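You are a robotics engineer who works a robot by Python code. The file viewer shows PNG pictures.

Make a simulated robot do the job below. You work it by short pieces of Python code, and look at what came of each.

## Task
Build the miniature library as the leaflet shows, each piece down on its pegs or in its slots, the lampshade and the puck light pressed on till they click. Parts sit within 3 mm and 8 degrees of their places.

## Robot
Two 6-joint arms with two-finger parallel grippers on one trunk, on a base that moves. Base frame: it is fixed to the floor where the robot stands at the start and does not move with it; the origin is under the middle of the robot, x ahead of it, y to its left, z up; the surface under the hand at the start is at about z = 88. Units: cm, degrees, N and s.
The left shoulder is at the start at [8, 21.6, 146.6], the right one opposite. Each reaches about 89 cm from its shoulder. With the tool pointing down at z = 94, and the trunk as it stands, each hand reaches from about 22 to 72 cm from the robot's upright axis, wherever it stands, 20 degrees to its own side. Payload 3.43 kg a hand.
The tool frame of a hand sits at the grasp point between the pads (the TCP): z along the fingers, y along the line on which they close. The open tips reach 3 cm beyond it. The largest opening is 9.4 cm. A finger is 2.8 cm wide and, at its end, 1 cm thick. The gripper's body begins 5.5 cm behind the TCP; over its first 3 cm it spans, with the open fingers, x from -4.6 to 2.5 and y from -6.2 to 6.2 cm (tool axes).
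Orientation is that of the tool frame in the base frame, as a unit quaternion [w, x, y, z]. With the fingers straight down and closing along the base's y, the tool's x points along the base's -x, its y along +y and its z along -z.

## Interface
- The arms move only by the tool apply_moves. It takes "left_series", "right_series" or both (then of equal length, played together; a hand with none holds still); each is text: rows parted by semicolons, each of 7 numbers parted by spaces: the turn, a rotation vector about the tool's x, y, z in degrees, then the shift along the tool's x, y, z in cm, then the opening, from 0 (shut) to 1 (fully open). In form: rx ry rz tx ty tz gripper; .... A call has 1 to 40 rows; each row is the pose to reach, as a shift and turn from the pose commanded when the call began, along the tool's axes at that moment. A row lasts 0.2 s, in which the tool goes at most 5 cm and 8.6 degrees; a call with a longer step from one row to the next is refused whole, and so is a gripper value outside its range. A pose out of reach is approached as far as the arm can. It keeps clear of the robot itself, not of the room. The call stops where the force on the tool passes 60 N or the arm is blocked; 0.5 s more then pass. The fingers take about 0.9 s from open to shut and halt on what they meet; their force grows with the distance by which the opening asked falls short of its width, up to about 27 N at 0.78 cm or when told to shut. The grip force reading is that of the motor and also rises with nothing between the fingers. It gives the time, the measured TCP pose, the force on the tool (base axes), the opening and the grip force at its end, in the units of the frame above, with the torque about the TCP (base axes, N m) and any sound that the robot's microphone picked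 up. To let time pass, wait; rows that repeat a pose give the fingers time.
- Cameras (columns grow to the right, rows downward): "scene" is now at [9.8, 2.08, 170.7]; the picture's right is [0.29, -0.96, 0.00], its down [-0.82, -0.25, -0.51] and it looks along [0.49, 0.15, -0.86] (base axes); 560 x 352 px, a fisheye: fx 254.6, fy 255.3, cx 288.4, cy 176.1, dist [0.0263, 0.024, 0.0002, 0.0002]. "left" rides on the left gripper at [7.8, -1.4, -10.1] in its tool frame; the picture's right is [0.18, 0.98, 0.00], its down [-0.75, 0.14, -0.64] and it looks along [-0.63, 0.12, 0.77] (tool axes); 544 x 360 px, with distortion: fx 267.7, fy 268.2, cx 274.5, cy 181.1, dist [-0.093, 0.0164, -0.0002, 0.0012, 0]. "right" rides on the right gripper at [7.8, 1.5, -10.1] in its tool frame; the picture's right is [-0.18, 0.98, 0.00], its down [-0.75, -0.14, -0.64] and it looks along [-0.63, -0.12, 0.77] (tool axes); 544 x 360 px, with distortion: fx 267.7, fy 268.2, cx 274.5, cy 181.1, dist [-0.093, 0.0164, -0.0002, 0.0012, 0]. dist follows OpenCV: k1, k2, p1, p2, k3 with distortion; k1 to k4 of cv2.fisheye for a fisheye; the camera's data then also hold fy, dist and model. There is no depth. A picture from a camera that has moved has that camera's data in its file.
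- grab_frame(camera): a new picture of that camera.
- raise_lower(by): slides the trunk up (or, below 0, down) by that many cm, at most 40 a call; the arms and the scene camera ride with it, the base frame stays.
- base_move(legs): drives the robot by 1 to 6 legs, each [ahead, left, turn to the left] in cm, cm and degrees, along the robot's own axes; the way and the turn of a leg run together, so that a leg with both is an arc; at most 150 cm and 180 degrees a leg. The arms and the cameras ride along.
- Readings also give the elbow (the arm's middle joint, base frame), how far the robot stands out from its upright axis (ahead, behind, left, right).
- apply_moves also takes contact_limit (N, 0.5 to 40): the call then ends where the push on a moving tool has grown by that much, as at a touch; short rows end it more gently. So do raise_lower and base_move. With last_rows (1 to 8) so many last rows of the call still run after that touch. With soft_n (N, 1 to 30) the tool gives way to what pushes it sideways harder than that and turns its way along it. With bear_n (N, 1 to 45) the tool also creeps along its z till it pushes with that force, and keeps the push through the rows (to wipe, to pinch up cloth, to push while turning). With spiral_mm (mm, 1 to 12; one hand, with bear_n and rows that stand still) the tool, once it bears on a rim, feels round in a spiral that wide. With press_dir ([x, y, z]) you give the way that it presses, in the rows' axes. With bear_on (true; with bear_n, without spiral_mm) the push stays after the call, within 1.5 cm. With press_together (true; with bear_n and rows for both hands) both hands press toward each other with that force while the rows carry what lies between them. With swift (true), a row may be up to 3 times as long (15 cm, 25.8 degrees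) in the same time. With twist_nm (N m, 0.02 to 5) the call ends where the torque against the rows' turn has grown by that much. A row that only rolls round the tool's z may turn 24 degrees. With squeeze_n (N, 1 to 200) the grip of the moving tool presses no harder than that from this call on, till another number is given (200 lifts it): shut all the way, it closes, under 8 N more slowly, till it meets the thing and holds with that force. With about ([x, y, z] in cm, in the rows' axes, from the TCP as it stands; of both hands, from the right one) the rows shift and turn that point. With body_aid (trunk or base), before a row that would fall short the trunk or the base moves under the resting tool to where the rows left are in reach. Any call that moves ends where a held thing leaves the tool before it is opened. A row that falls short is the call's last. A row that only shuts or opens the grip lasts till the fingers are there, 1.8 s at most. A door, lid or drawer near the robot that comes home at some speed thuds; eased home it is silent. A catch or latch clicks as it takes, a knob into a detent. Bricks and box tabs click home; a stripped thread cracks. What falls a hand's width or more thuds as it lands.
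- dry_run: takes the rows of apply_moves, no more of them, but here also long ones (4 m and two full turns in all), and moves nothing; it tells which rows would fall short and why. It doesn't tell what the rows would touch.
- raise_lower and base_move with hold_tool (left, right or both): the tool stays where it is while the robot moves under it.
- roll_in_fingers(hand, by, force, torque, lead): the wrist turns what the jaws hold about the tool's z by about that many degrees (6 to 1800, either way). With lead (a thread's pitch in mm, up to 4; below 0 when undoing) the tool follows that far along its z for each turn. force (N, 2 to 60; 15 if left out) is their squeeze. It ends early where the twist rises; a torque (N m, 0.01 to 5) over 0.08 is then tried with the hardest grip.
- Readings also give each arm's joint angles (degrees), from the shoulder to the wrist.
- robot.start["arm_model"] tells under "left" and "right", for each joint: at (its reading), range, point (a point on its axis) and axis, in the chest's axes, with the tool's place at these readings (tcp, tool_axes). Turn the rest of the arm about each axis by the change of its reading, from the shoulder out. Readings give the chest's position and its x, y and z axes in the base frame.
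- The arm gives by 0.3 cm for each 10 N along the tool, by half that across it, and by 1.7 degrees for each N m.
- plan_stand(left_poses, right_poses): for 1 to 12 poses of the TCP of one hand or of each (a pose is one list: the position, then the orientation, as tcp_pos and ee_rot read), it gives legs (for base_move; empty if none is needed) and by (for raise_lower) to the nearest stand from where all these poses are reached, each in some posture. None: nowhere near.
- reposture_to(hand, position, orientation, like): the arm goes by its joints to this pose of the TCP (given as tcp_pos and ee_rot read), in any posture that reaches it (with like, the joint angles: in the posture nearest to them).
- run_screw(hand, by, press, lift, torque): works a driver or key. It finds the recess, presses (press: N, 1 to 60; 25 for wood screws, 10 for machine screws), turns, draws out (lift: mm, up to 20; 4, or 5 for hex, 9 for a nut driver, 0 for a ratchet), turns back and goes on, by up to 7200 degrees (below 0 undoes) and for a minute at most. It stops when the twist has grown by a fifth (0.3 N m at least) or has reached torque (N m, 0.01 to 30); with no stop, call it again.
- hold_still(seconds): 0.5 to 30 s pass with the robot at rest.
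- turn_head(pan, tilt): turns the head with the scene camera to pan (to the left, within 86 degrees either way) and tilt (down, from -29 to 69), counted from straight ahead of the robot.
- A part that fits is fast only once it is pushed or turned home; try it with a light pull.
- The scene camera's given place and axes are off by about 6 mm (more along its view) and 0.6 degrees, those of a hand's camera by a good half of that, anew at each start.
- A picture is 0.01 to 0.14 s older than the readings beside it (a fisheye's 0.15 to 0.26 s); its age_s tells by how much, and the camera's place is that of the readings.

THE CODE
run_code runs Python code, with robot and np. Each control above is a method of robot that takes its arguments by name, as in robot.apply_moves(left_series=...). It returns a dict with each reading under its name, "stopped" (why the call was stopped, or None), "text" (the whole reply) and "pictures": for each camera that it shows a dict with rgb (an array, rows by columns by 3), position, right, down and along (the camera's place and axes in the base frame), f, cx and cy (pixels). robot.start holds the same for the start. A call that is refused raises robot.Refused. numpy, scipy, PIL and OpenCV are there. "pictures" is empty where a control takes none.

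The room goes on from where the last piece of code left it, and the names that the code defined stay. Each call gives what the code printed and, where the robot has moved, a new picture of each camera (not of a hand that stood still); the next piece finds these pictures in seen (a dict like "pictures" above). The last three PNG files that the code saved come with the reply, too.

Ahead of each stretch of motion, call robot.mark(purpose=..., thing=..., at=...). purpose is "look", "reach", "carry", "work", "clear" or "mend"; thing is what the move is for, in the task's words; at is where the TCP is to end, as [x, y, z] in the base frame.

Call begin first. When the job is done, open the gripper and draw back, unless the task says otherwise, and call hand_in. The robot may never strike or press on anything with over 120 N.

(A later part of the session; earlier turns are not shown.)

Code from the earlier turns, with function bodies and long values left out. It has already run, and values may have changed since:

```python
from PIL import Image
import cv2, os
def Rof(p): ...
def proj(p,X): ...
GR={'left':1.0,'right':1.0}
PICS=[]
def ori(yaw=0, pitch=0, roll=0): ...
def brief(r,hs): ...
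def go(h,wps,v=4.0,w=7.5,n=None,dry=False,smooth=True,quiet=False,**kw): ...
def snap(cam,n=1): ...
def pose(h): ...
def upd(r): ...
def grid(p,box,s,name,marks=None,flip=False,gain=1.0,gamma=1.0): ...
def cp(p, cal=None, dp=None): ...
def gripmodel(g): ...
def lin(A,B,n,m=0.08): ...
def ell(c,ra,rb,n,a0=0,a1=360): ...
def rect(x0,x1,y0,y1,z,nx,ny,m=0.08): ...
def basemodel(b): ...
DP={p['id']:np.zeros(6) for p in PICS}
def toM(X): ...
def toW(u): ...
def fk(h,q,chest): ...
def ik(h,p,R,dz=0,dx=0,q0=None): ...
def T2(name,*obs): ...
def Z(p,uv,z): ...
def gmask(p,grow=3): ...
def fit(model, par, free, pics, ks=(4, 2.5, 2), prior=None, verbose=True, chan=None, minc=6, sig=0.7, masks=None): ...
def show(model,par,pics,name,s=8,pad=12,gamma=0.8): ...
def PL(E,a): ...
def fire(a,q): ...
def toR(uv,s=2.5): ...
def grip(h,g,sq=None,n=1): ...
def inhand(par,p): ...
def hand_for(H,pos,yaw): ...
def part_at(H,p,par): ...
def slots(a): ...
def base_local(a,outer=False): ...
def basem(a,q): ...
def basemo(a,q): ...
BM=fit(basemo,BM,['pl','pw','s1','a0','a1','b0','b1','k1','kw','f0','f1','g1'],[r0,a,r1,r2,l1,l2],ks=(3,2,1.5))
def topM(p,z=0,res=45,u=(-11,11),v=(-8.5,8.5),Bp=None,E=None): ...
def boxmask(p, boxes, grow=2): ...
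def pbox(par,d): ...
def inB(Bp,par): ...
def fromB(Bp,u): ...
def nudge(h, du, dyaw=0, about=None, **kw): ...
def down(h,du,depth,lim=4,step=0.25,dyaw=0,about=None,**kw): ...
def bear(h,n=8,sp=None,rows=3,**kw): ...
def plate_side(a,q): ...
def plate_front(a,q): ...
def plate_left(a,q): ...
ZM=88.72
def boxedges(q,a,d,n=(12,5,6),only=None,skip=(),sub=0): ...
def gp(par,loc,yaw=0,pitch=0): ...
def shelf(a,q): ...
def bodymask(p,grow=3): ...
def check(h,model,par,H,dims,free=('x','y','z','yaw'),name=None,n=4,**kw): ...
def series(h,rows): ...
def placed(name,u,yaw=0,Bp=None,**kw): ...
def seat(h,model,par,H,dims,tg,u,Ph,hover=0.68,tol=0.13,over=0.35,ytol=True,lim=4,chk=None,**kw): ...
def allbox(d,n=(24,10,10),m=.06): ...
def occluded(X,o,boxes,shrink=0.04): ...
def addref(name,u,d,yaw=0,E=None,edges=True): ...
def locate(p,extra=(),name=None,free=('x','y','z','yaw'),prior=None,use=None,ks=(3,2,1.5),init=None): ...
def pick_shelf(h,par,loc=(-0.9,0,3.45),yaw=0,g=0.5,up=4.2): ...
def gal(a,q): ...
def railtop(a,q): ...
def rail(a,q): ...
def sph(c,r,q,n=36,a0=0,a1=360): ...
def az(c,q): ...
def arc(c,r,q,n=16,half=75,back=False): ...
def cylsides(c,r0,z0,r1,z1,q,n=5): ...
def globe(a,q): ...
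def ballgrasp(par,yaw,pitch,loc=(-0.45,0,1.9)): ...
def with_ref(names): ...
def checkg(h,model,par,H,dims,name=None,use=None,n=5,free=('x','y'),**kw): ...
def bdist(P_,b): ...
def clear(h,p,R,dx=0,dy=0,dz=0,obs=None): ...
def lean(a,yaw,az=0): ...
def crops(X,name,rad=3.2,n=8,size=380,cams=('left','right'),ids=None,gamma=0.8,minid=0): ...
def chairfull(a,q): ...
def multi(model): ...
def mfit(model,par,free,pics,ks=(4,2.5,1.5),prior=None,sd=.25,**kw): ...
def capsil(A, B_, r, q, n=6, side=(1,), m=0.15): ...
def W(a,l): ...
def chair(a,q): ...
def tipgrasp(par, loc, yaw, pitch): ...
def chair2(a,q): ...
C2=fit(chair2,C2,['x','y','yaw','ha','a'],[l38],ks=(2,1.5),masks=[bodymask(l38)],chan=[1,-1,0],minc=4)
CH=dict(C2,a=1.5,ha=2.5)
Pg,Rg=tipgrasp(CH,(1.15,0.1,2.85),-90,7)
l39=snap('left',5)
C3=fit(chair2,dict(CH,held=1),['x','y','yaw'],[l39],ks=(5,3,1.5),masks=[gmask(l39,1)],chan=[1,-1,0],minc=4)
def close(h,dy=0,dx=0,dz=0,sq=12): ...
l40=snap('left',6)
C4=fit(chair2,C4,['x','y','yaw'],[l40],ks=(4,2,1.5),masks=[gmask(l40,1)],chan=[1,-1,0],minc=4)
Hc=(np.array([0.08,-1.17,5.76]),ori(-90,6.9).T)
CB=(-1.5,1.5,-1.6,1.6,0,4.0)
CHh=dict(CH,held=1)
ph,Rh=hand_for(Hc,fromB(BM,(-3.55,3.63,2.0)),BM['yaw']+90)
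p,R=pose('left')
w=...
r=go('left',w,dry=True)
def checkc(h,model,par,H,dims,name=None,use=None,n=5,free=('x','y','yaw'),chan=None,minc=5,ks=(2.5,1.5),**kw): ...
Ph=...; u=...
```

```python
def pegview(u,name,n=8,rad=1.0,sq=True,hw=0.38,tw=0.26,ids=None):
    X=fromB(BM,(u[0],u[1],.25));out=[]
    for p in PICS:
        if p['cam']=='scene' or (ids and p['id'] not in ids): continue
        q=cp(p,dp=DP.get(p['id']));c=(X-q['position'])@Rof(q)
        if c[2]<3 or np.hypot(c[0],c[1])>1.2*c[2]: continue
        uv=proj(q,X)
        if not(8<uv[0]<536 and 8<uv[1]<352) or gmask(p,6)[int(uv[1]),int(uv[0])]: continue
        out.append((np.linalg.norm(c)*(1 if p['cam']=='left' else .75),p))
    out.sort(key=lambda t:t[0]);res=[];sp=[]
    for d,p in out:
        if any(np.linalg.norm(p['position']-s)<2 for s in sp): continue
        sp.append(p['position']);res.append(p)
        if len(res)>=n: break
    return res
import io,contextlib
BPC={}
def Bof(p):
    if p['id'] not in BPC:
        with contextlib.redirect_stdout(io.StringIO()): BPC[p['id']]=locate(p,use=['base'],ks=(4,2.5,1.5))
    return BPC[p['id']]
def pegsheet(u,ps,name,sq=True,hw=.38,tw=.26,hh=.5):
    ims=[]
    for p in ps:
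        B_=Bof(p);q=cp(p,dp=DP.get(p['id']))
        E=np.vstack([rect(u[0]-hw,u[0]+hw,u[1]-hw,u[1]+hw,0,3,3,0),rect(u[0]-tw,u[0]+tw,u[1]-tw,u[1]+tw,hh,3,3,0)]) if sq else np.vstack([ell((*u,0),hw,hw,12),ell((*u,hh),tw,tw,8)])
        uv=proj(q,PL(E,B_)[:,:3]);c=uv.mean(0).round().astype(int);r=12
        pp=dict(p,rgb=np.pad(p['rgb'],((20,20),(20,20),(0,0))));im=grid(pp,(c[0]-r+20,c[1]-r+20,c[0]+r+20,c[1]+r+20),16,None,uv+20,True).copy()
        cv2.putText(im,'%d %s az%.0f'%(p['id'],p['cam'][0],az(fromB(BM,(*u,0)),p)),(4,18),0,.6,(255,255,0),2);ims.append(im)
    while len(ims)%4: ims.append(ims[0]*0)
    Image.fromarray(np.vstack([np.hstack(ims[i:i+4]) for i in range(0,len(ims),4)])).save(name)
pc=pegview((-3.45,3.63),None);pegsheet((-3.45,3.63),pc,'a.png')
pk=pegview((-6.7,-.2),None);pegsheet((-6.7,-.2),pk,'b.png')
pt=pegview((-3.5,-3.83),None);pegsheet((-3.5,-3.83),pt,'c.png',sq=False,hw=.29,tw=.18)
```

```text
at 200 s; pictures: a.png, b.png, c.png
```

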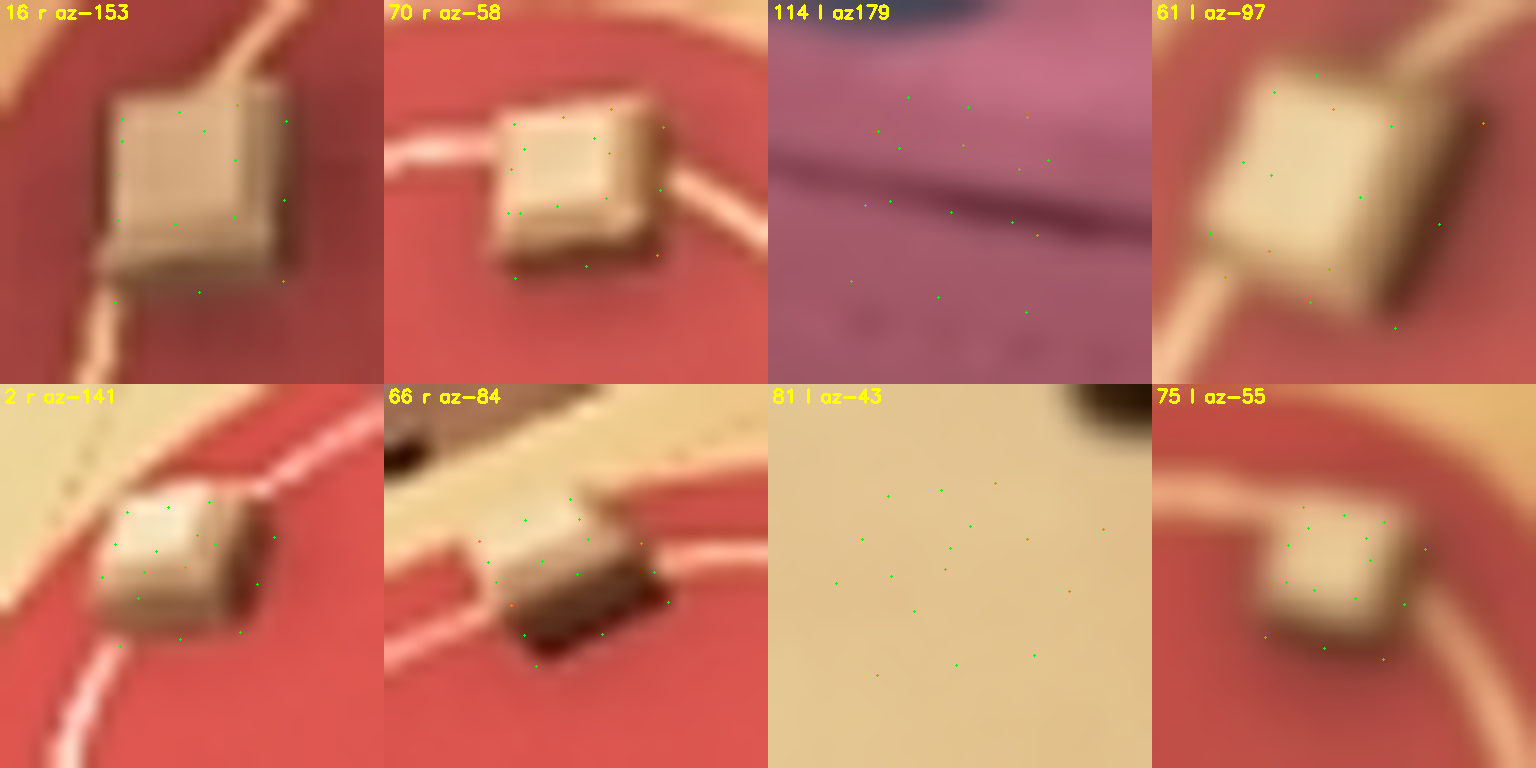

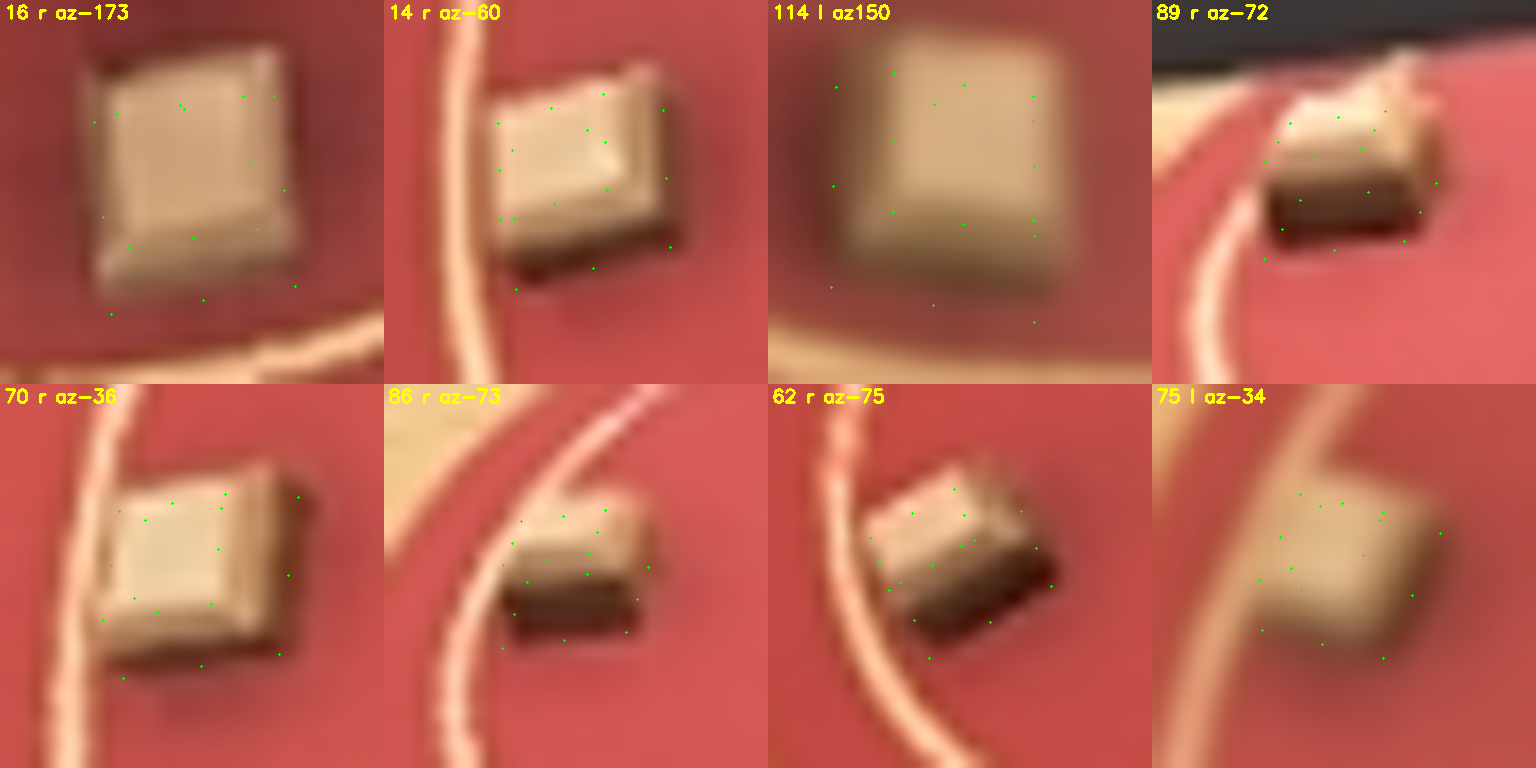

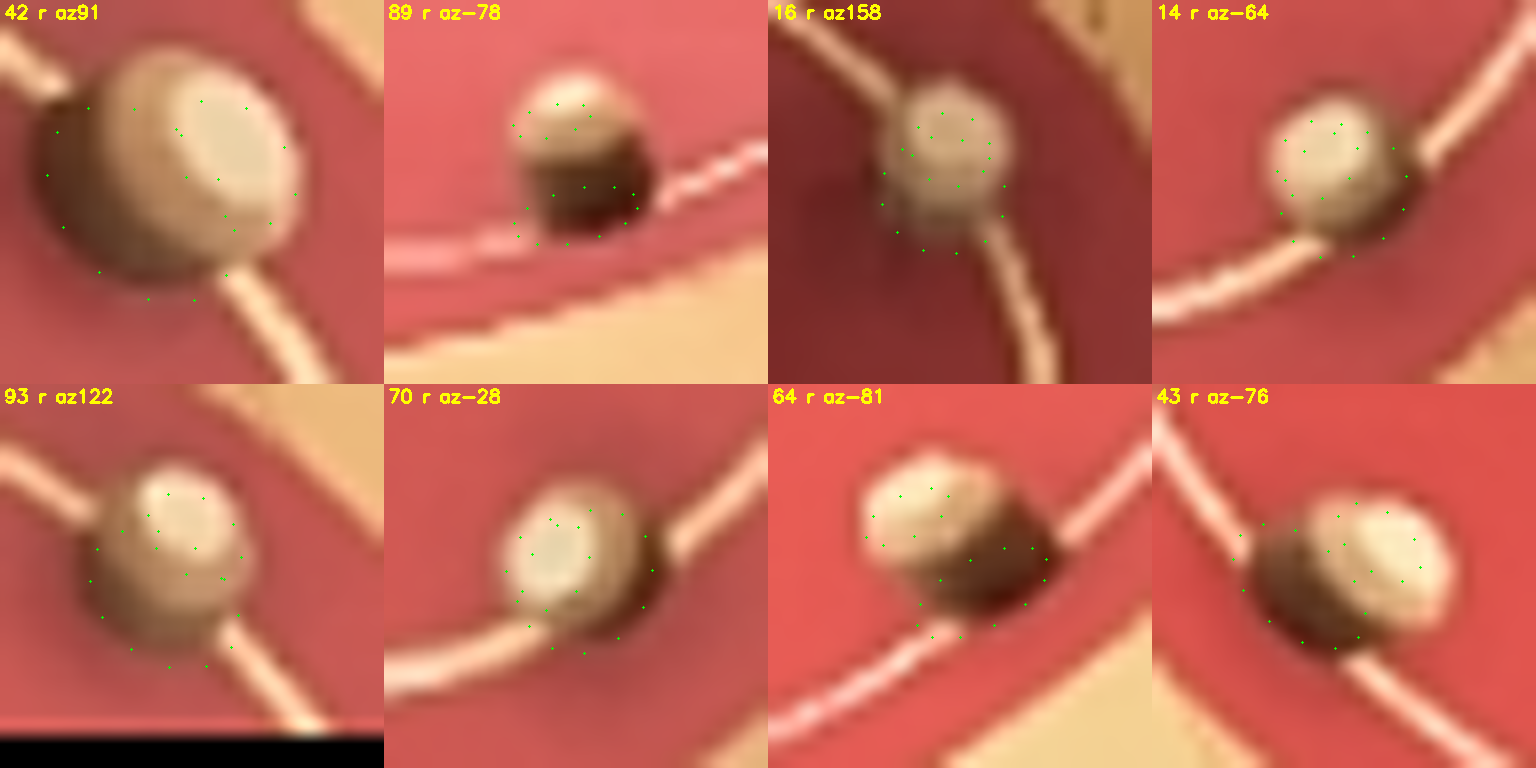

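```python
from scipy.spatial import ConvexHull
HULL={}
def hullsil(V,q,key,step=1.5,minlen=0.6):
    # silhouette of a convex solid with vertices V (world); the vertex order is kept per key
    if key not in HULL:
        uv=proj(q,V);h=ConvexHull(uv).vertices;ed=[]
        for i,j in zip(h,np.roll(h,-1)):
            L=np.linalg.norm(uv[i]-uv[j])
            if L>minlen: ed.append((i,j,max(1,int(L/step))))
        HULL[key]=ed
    return np.vstack([lin(V[i],V[j],n,.5/n if n>1 else .5) if n>1 else np.r_[(V[i]+V[j])/2,(V[j]-V[i])/np.linalg.norm(V[j]-V[i])][None] for i,j,n in HULL[key]])
def pegm(a,q):
    B_=Bof(q)
    if a['sq']: L=[(a['u']+sx*w,a['v']+sy*w,z) for w,z in((a['hw'],0),(a['hw'],a['hh']-.16),(a['hw']-.12,a['hh'])) for sx in(-1,1) for sy in(-1,1)]
    else: L=[(a['u']+np.cos(t)*w,a['v']+np.sin(t)*w,z) for w,z in((a['hw'],0),(a['hw'],a['hh']-.16),(a['hw']-.12,a['hh'])) for t in np.linspace(0,2*np.pi,14,endpoint=False)]
    return hullsil(fromB(B_,np.array(L)),q,(q['id'],a['tag']))
PEG={}
for nm,u0,ps,sq in[('chair',(-3.38,3.63),[p for p in pc if p['id'] not in(114,81)],1),('cat',(-6.6,-.2),pk,1),('table',(-3.42,-3.83),pt,0)]:
    a=dict(u=u0[0],v=u0[1],hw=.38 if sq else .29,hh=.58,sq=sq,tag='peg'+nm)
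    PEG[nm]=fit(pegm,a,['u','v','hw','hh'],ps,ks=(2,1.5,1.2),chan=[-1,1.6,0],minc=5)
    for p in ps: 
        if p['cam']=='left': fit(pegm,PEG[nm],['u','v'],[p],ks=(1.5,1.2),chan=[-1,1.6,0],minc=5)
show(pegm,PEG['chair'],[p for p in pc if p['id'] not in(114,81)],'a.png',s=12,pad=5)
show(pegm,PEG['cat'],pk[:6],'b.png',s=12,pad=5);show(pegm,PEG['table'],pt[:6],'c.png',s=12,pad=5)
```

```text
u=-3.45(0.01) v=3.67(0.01) hw=0.33(0.01) hh=0.63(0.03) | rms [(20, 0.98), (19, 0.29), (30, 0.38), (15, 0.33), (14, 0.69), (16, 0.45)]
u=-3.44(0.01) v=3.68(0.01) | rms [(31, 0.36)]
u=-3.49(0.02) v=3.71(0.02) | rms [(18, 0.17)]
u=-6.63(0.01) v=-0.20(0.01) hw=0.36(0.00) hh=0.66(0.02) | rms [(30, 0.42), (13, 0.4), (35, 0.12), (5, 0.69), (10, 0.27), (13, 0.47), (14, 0.3), (11, 0.61)]
u=-6.62(0.01) v=-0.21(0.01) | rms [(35, 0.11)]
u=-6.66(0.08) v=-0.16(0.01) | rms [(11, 0.07)]
u=-3.44(0.01) v=-3.81(0.01) hw=0.28(0.01) hh=0.61(0.01) | rms [(22, 0.24), (15, 0.58), (14, 0.24), (9, 0.45), (12, 0.32), (9, 0.16), (16, 0.28), (17, 0.25)]
at 200 s; pictures: a.png, b.png, c.png
```

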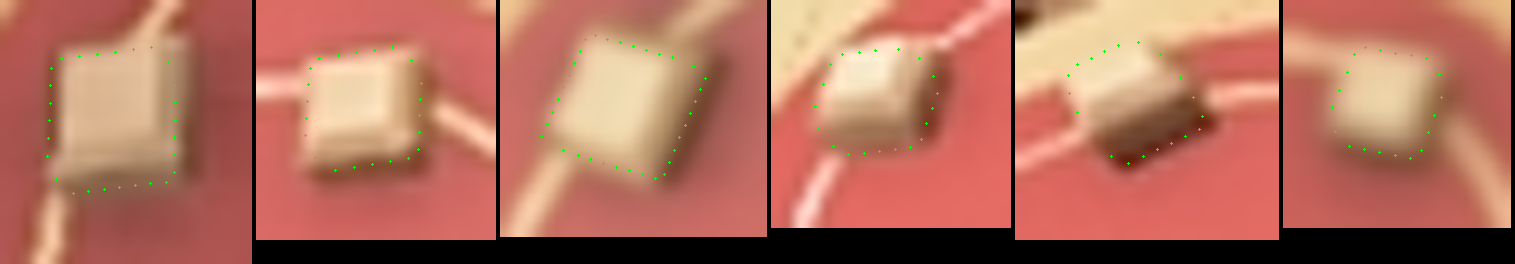

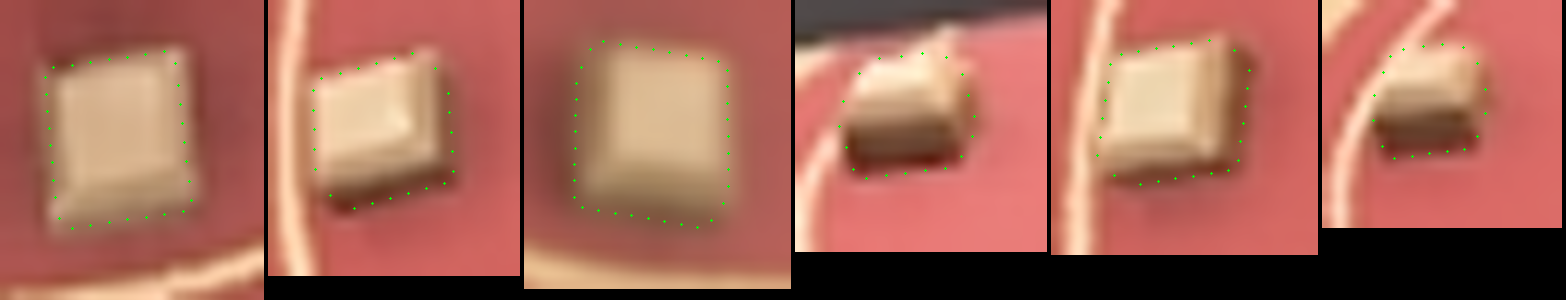

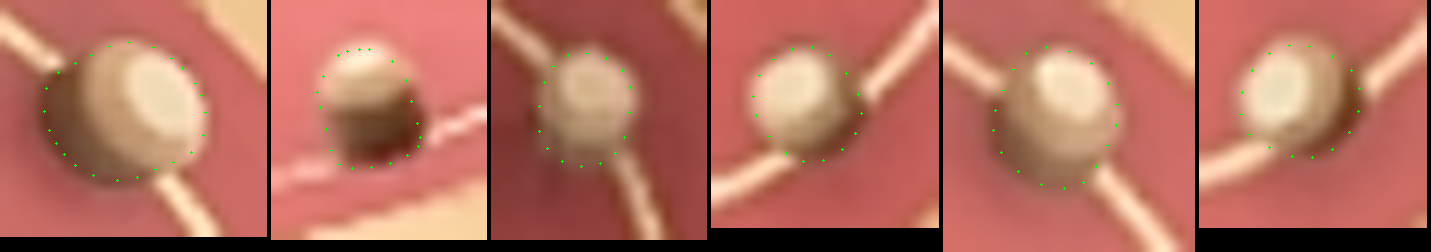

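```python
robot.mark(purpose='carry',thing='armchair',at=hand_for(Hc,fromB(BM,(-3.42,3.64,0)),BM['yaw']+90)[0].round(1).tolist())
l42,Ph,Bp,u=seat('left',chair2,CHh,Hc,CB,[-3.42,3.64,0,90],u,Ph,hover=0.85,lim=3,chk=checkc)
show(chair2,Ph,[l42],'b.png',s=9,pad=35)
```

```text
left p [56.78 15.02 97.22] yaw/roll/pitch [-2.17  0.08  7.3 ] F [0.2, -0.4, -0.6] T [0.03, 0.02, -0.03] w 0.62 gf 19.2
  t 200.3 stopped: None ["left joints allow a turn about the tool's z of: [200.0, -140.0]"]
x=57.41(0.01) y=13.85(0.01) yaw=87.28(0.51) | rms [(28, 0.34)]
x=60.44(0.00) y=10.00(0.00) z=90.60(0.01) yaw=-2.72(0.04) | rms [(266, 0.32)]
part in plate frame [-3.21  3.7   0.89 90.  ] tilt -0.4 -0.1  by readings [-3.23  3.65  0.93 89.98] hand [ 0.06 -1.15  5.76]
NOT LOWERED
at 200 s; pictures: scene, left, b.png
```

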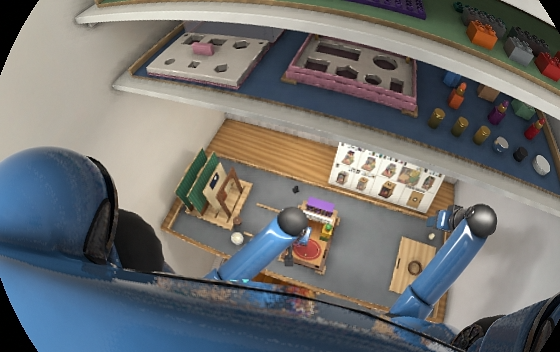

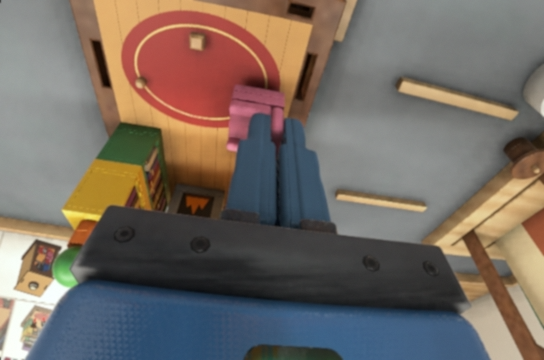

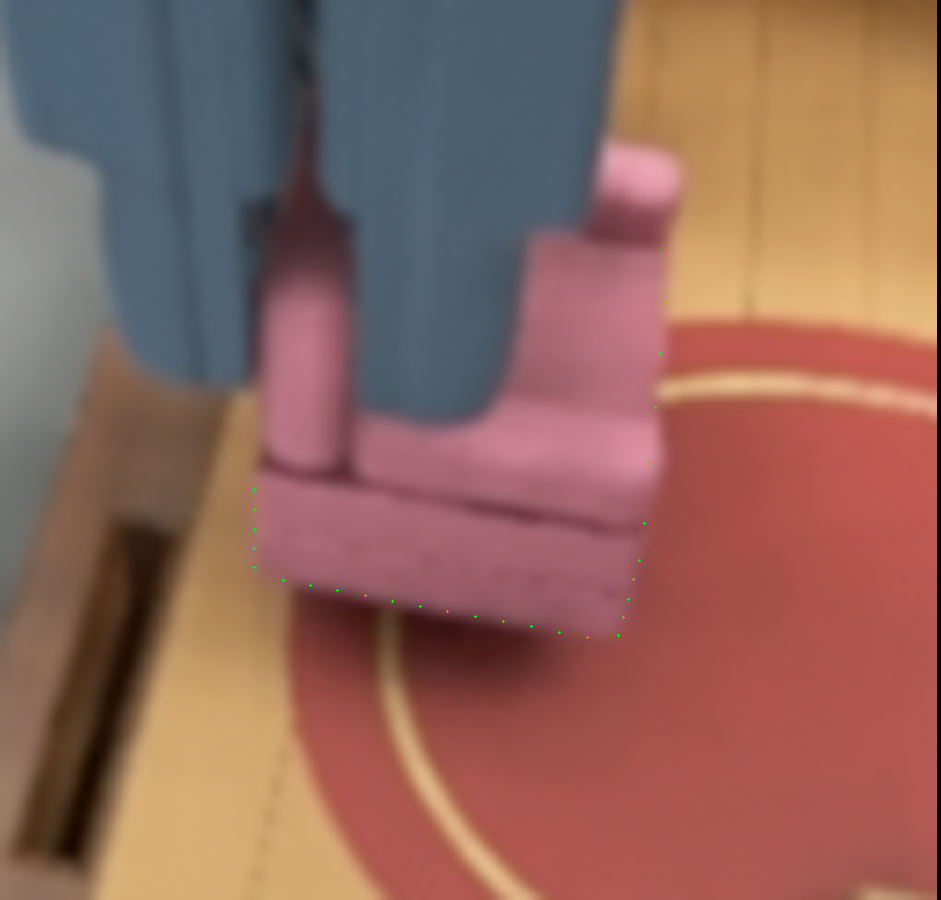

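```python
down('left',(-0.18,-0.05),1.25,lim=3)
l43,Ph,Bp,u=checkc('left',chair2,CHh,Hc,CB,name='a.png')
show(chair2,Ph,[l43],'b.png',s=9,pad=35)
```

```text
left p [56.68 14.79 96.69] yaw/roll/pitch [-2.2   0.11  7.31] F [0.5, -0.5, -1.0] T [0.02, 0.02, 0.01] w 0.62 gf 18.4
  t 201.7 stopped: stopped in row 4 (left hand): the force on the tool changed by as much as was asked; the commanded pose now lies on the row's line, as far along as the tool got ["left joints allow a turn about the tool's z of: [200.0, -140.0]", "stopped in row 4 (left hand): the force on the tool changed by as much as was asked; the commanded pose now lies on the row's line, as far along as the tool got"]
x=57.32(0.01) y=13.63(0.01) yaw=87.47(0.45) | rms [(28, 0.3)]
x=60.49(0.00) y=9.87(0.00) z=90.55(0.01) yaw=-2.73(0.04) | rms [(265, 0.3)]
part in plate frame [-3.35  3.6   0.41 90.2 ] tilt -0.4 -0.1  by readings [-3.31  3.42  0.41 90.17] hand [ 0.05 -1.15  5.76]
at 202 s; pictures: scene, left, a.png, b.png
```

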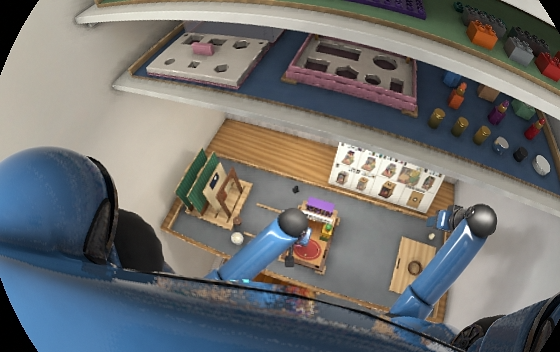

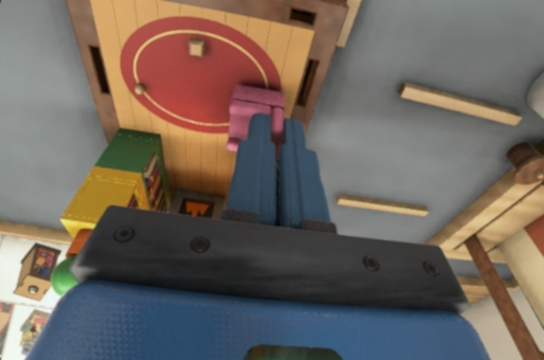

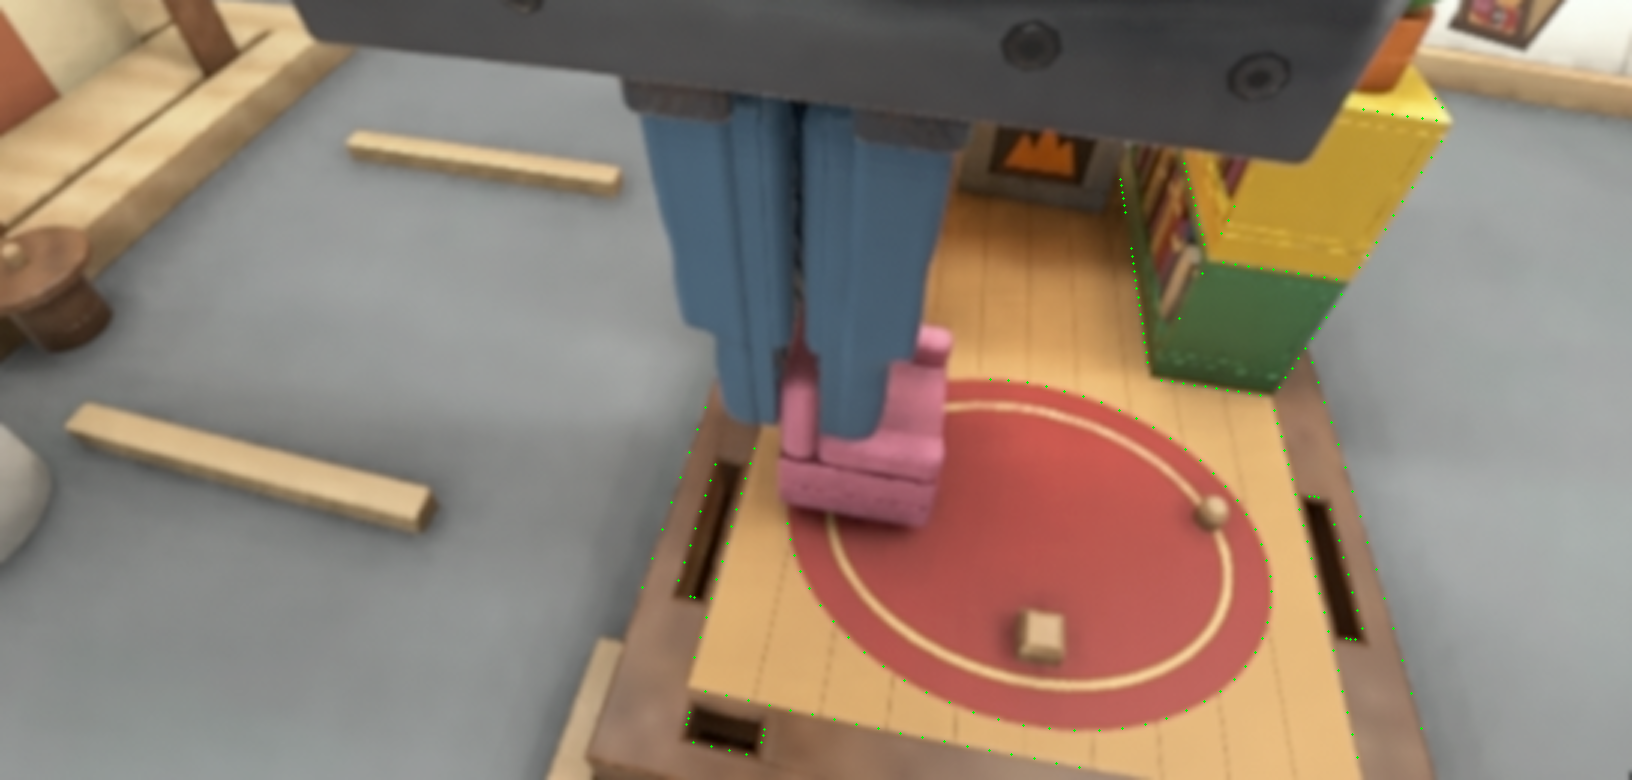

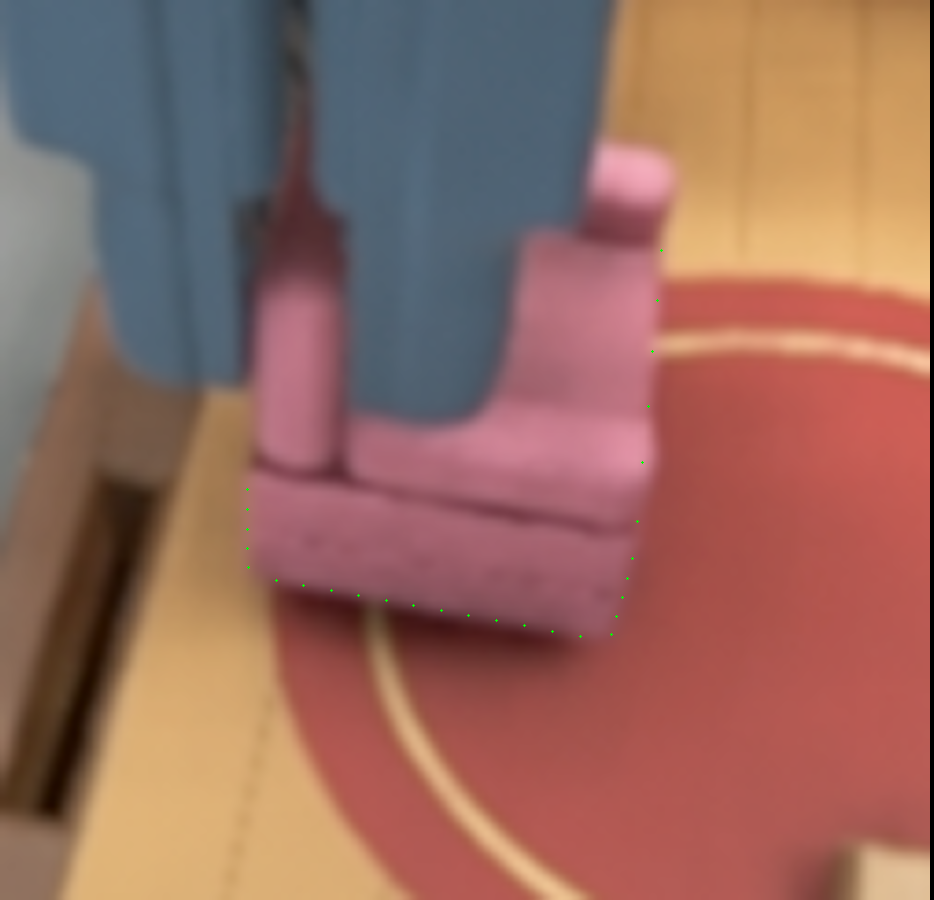

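```python
robot.mark(purpose='work',thing='armchair',at=(pose('left')[0]-[0,0,.4]).round(1).tolist())
down('left',(-0.07,0.02),0.8,lim=6)
l44,Ph,Bp,u=checkc('left',chair2,CHh,Hc,CB,name='a.png')
show(chair2,Ph,[l44],'b.png',s=9,pad=35)
```

```text
left p [56.54 14.91 96.18] yaw/roll/pitch [-2.25  0.07  6.99] F [-1.0, -0.6, 1.2] T [-0.01, 0.06, -0.01] w 0.62 gf 18.8
  t 203.1 stopped: stopped in row 4 (left hand): the force on the tool changed by as much as was asked; the commanded pose now lies on the row's line, as far along as the tool got ["left joints allow a turn about the tool's z of: [200.0, -140.0]", "stopped in row 4 (left hand): the force on the tool changed by as much as was asked; the commanded pose now lies on the row's line, as far along as the tool got"]
x=57.17(0.01) y=13.74(0.01) yaw=87.80(0.48) | rms [(27, 0.34)]
x=60.37(0.00) y=9.96(0.00) z=90.46(0.01) yaw=-2.70(0.04) | rms [(262, 0.32)]
part in plate frame [-3.37  3.63 -0.02 90.5 ] tilt -0.1 -0.1  by readings [-3.47  3.52 -0.11 90.5 ] hand [ 0.03 -1.15  5.77]
at 203 s; pictures: scene, left, a.png, b.png
```

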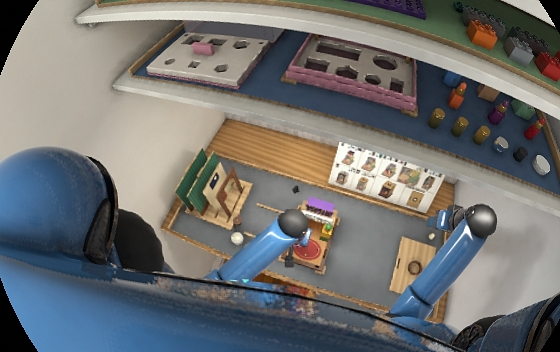

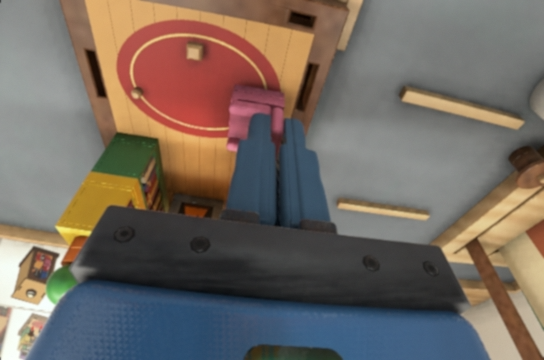

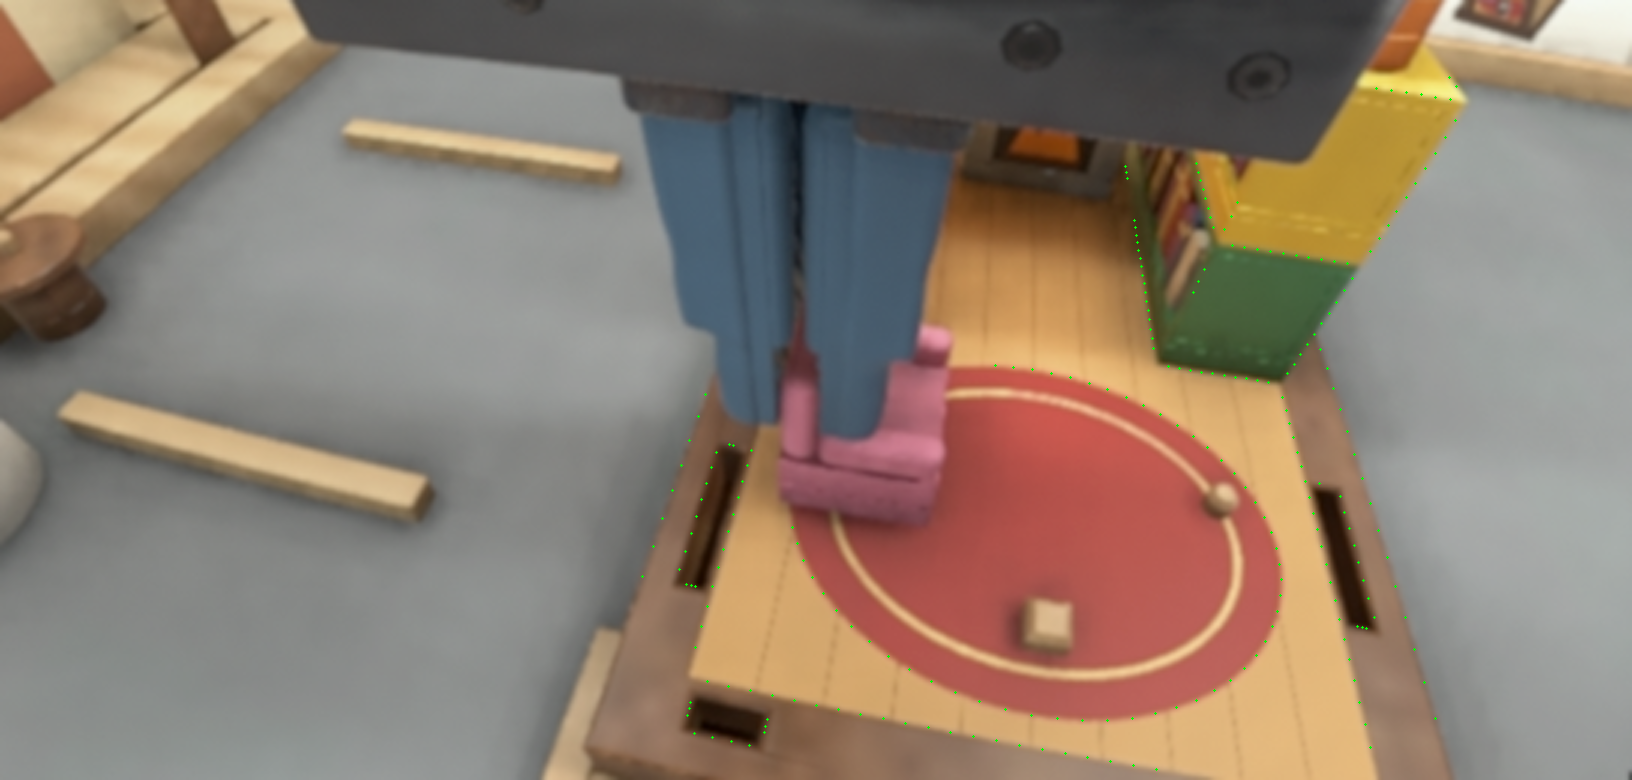

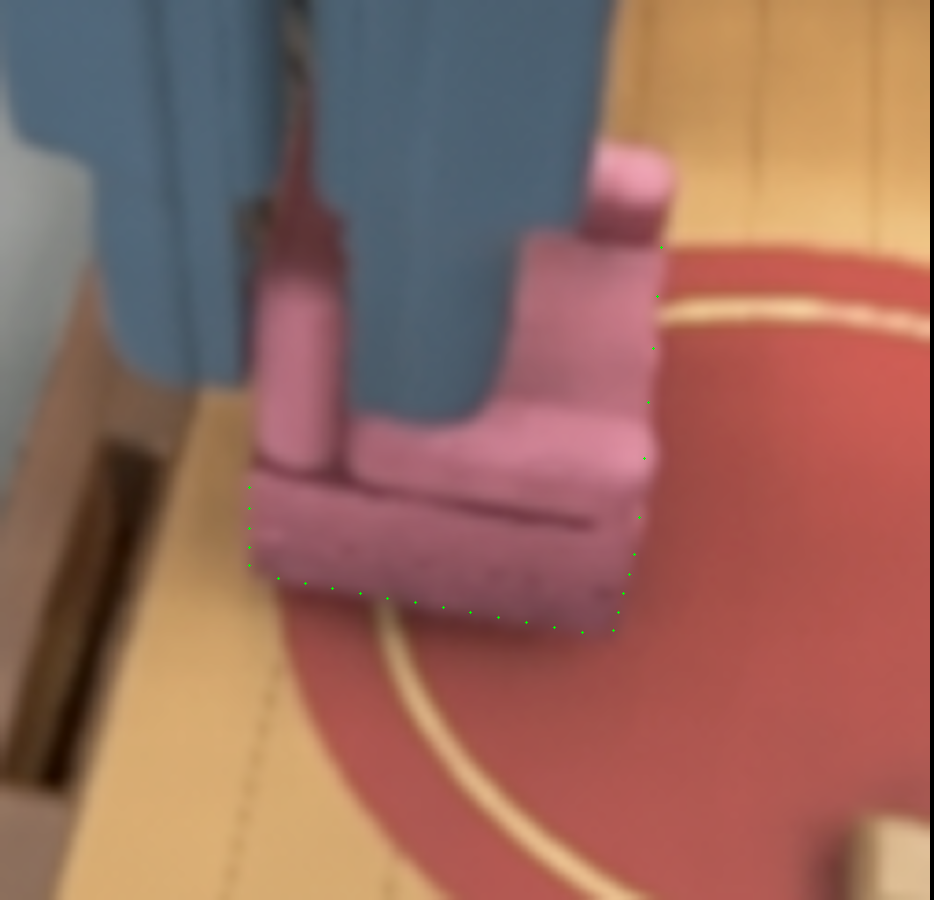

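```python
def catm(a,q):
    E=[PL(boxedges(q,a,(-a['a'],a['a'],-a['b'],a['b'],0,a['hb']),n=(8,8,4),only=['y0z0','y1z0','x0z0','x1z0','x0y0','x0y1','x1y0','x1y1']),a)]
    if a.get('top'): E.append(PL(boxedges(q,a,(-a['a'],a['a'],-a['b'],a['b'],0,a['hb']),n=(6,6,4),only=['y0z1','y1z1','x0z1','x1z1']),a))
    E.append(sph(W(a,(a['hx'],0,a['hz'])),a['hr'],q,14,-20,200))
    return np.vstack(E)
CT=dict(x=77.3,y=19.5,z=ZM,yaw=-55,a=1.0,b=.9,hb=1.0,hx=.15,hz=2.85,hr=.6,tag='cat',top=1)
pk_=[PICS[i] for i in(51,49,106,48,102,93,80,77)]
show(catm,CT,pk_[:4],'a.png',s=10,gamma=.6);show(catm,CT,pk_[4:],'b.png',s=10,gamma=.6)
```

```text
at 203 s; pictures: a.png, b.png
```

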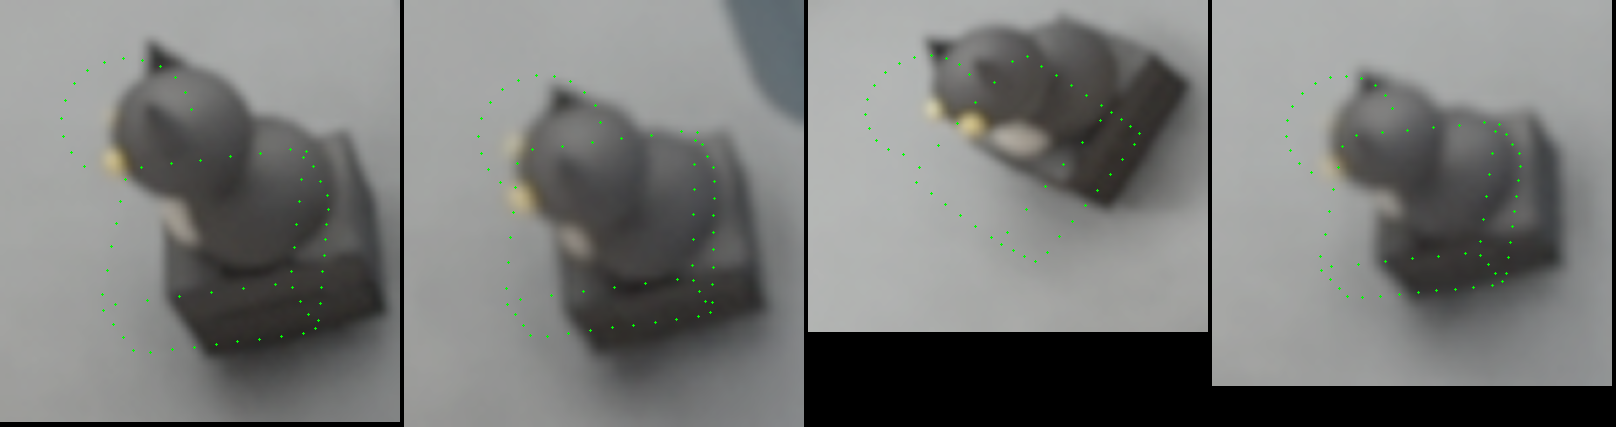

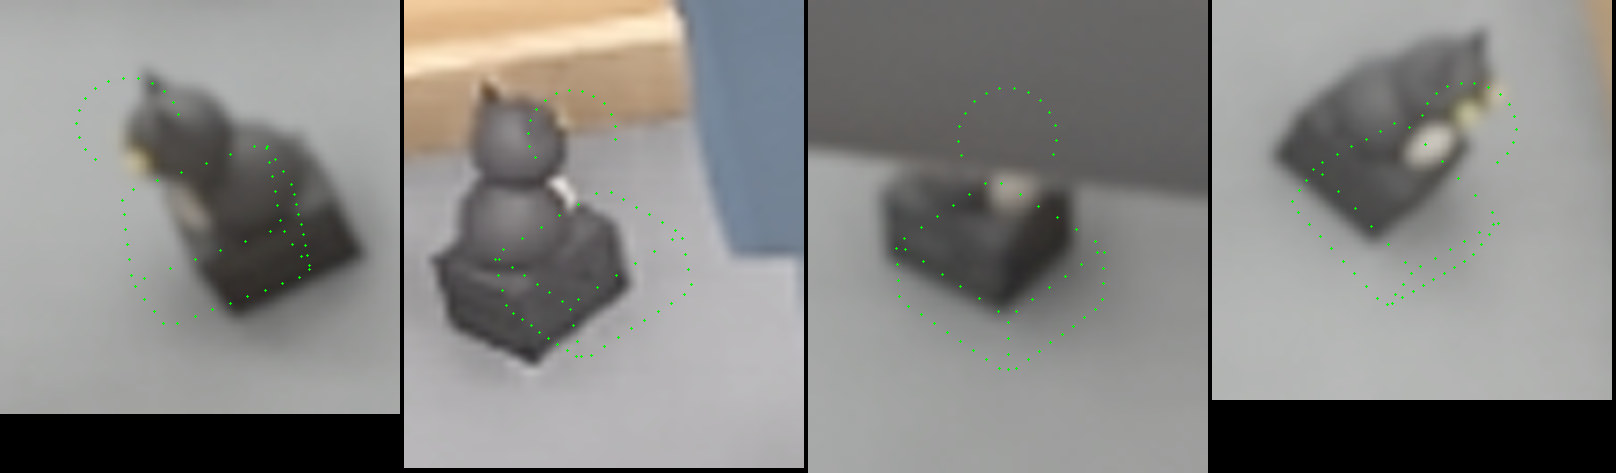

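```python
CT=dict(CT,x=76.95,y=20.25,a=.95,b=.85,top=0,hr=.68,hz=2.8)
K1=mfit(catm,CT,['yaw'],pk_,ks=(4,3),sd=.15);K1=mfit(catm,K1,['x','y','yaw','a','b','hx','hz','hr'],pk_,ks=(2.5,2,1.5),sd=.15)
show(multi(catm),dict(K1,top=1),pk_[:4],'a.png',s=10,gamma=.6);show(multi(catm),dict(K1,top=1),pk_[4:],'b.png',s=10,gamma=.6)
```

```text
yaw=-46.74(0.51) dx51=0.11(0.02) dy51=-0.03(0.02) dx49=0.26(0.01) dy49=-0.11(0.02) dx106=0.20(0.02) dy106=0.09(0.01) dx48=0.03(0.01) dy48=-0.13(0.02) dx102=0.20(0.02) dy102=0.01(0.02) dx93=0.40(0.03) dy93=0.09(0.02) dx80=0.25(0.02) dy80=0.22(0.03) dx77=0.15(0.02) dy77=0.22(0.02) | rms [(37, 1.0), (42, 0.73), (30, 0.85), (41, 0.52), (42, 0.38), (40, 0.45), (26, 0.2), (41, 0.3)]
x=76.94(0.05) y=20.25(0.06) yaw=-46.24(0.45) a=0.99(0.01) b=0.85(0.02) hx=0.28(0.01) hz=2.76(0.03) hr=0.64(0.01) dx51=0.08(0.06) dy51=-0.10(0.06) dx49=0.26(0.06) dy49=-0.12(0.06) dx106=0.19(0.06) dy106=0.12(0.06) dx48=0.03(0.05) dy48=-0.15(0.06) dx102=0.22(0.06) dy102=0.01(0.06) dx93=0.42(0.06) dy93=0.11(0.06) dx80=0.26(0.06) dy80=0.25(0.06) dx77=0.14(0.06) dy77=0.23(0.06) | rms [(37, 0.35), (41, 0.24), (28, 0.24), (40, 0.19), (42, 0.32), (37, 0.12), (24, 0.15), (41, 0.26)]
at 203 s; pictures: a.png, b.png
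```

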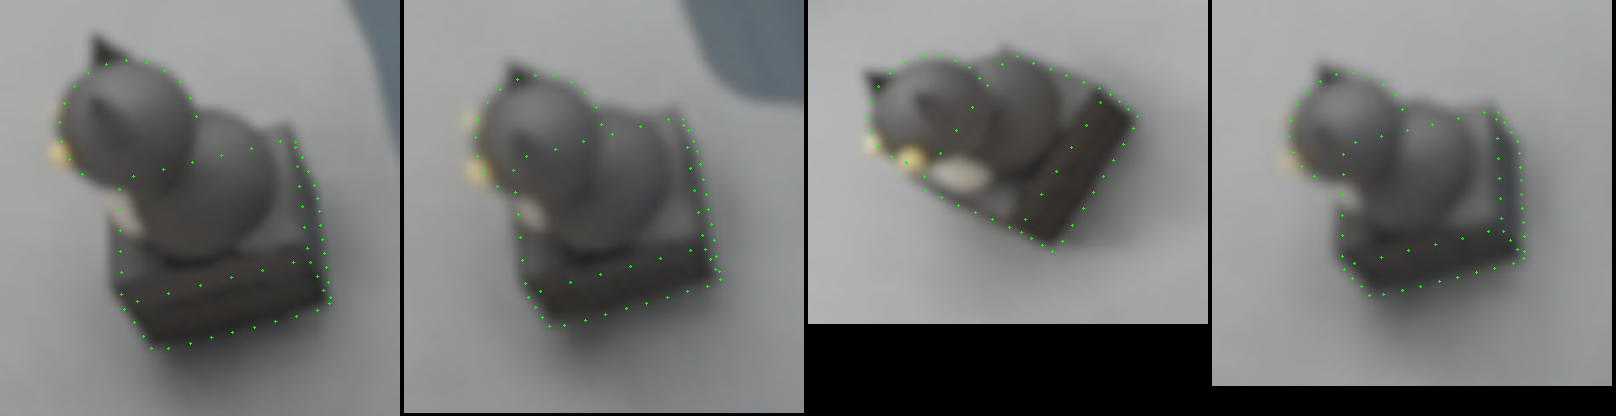

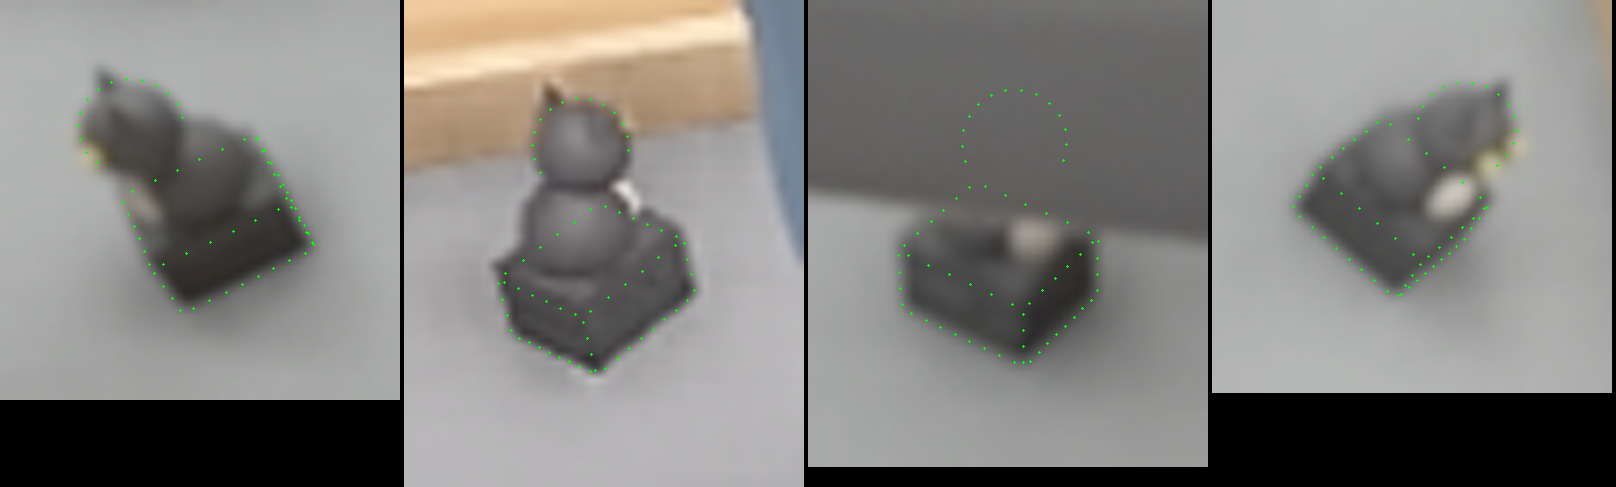

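```python
def leafpt(y,z): return np.array([88.4+0.55*(z-95.3)+0.055*y,y,z])
def leafrect(p,y0,y1,z0,z1,res=45):
    ys=np.arange(y0,y1,-1/res);zs=np.arange(z1,z0,-1/res/1.14);Y,Zz=np.meshgrid(ys,zs)
    X=np.stack([88.4+0.55*(Zz-95.3)+0.055*Y,Y,Zz],-1).reshape(-1,3);uv=proj(cp(p,dp=DP.get(p['id'])),X).reshape(*Y.shape,2).astype(np.float32)
    return cv2.remap(p['rgb'],uv[...,0],uv[...,1],cv2.INTER_CUBIC)
X=leafpt(-13,101.5);c=[]
for p in PICS:
    if p['cam']!='right': continue
    q=cp(p);cc=(X-q['position'])@Rof(q)
    if cc[2]<3 or np.hypot(cc[0],cc[1])>1.3*cc[2]: continue
    uv=proj(q,X)
    if 10<uv[0]<534 and 10<uv[1]<350 and not gmask(p)[int(uv[1]),int(uv[0])]: c.append((round(np.linalg.norm(cc),1),p['id']))
c.sort();print(c[:8])
Image.fromarray(np.vstack([leafrect(PICS[i],-3,-33,96.5,106,45) for _,i in c[:2]])).save('a.png')
Image.fromarray(np.vstack([leafrect(PICS[i],-3,-33,96.5,106,45) for _,i in c[2:4]])).save('b.png')
```

```text
[(np.float64(21.4), 12), (np.float64(24.8), 11), (np.float64(29.1), 5)]
at 203 s; pictures: a.png, b.png
```

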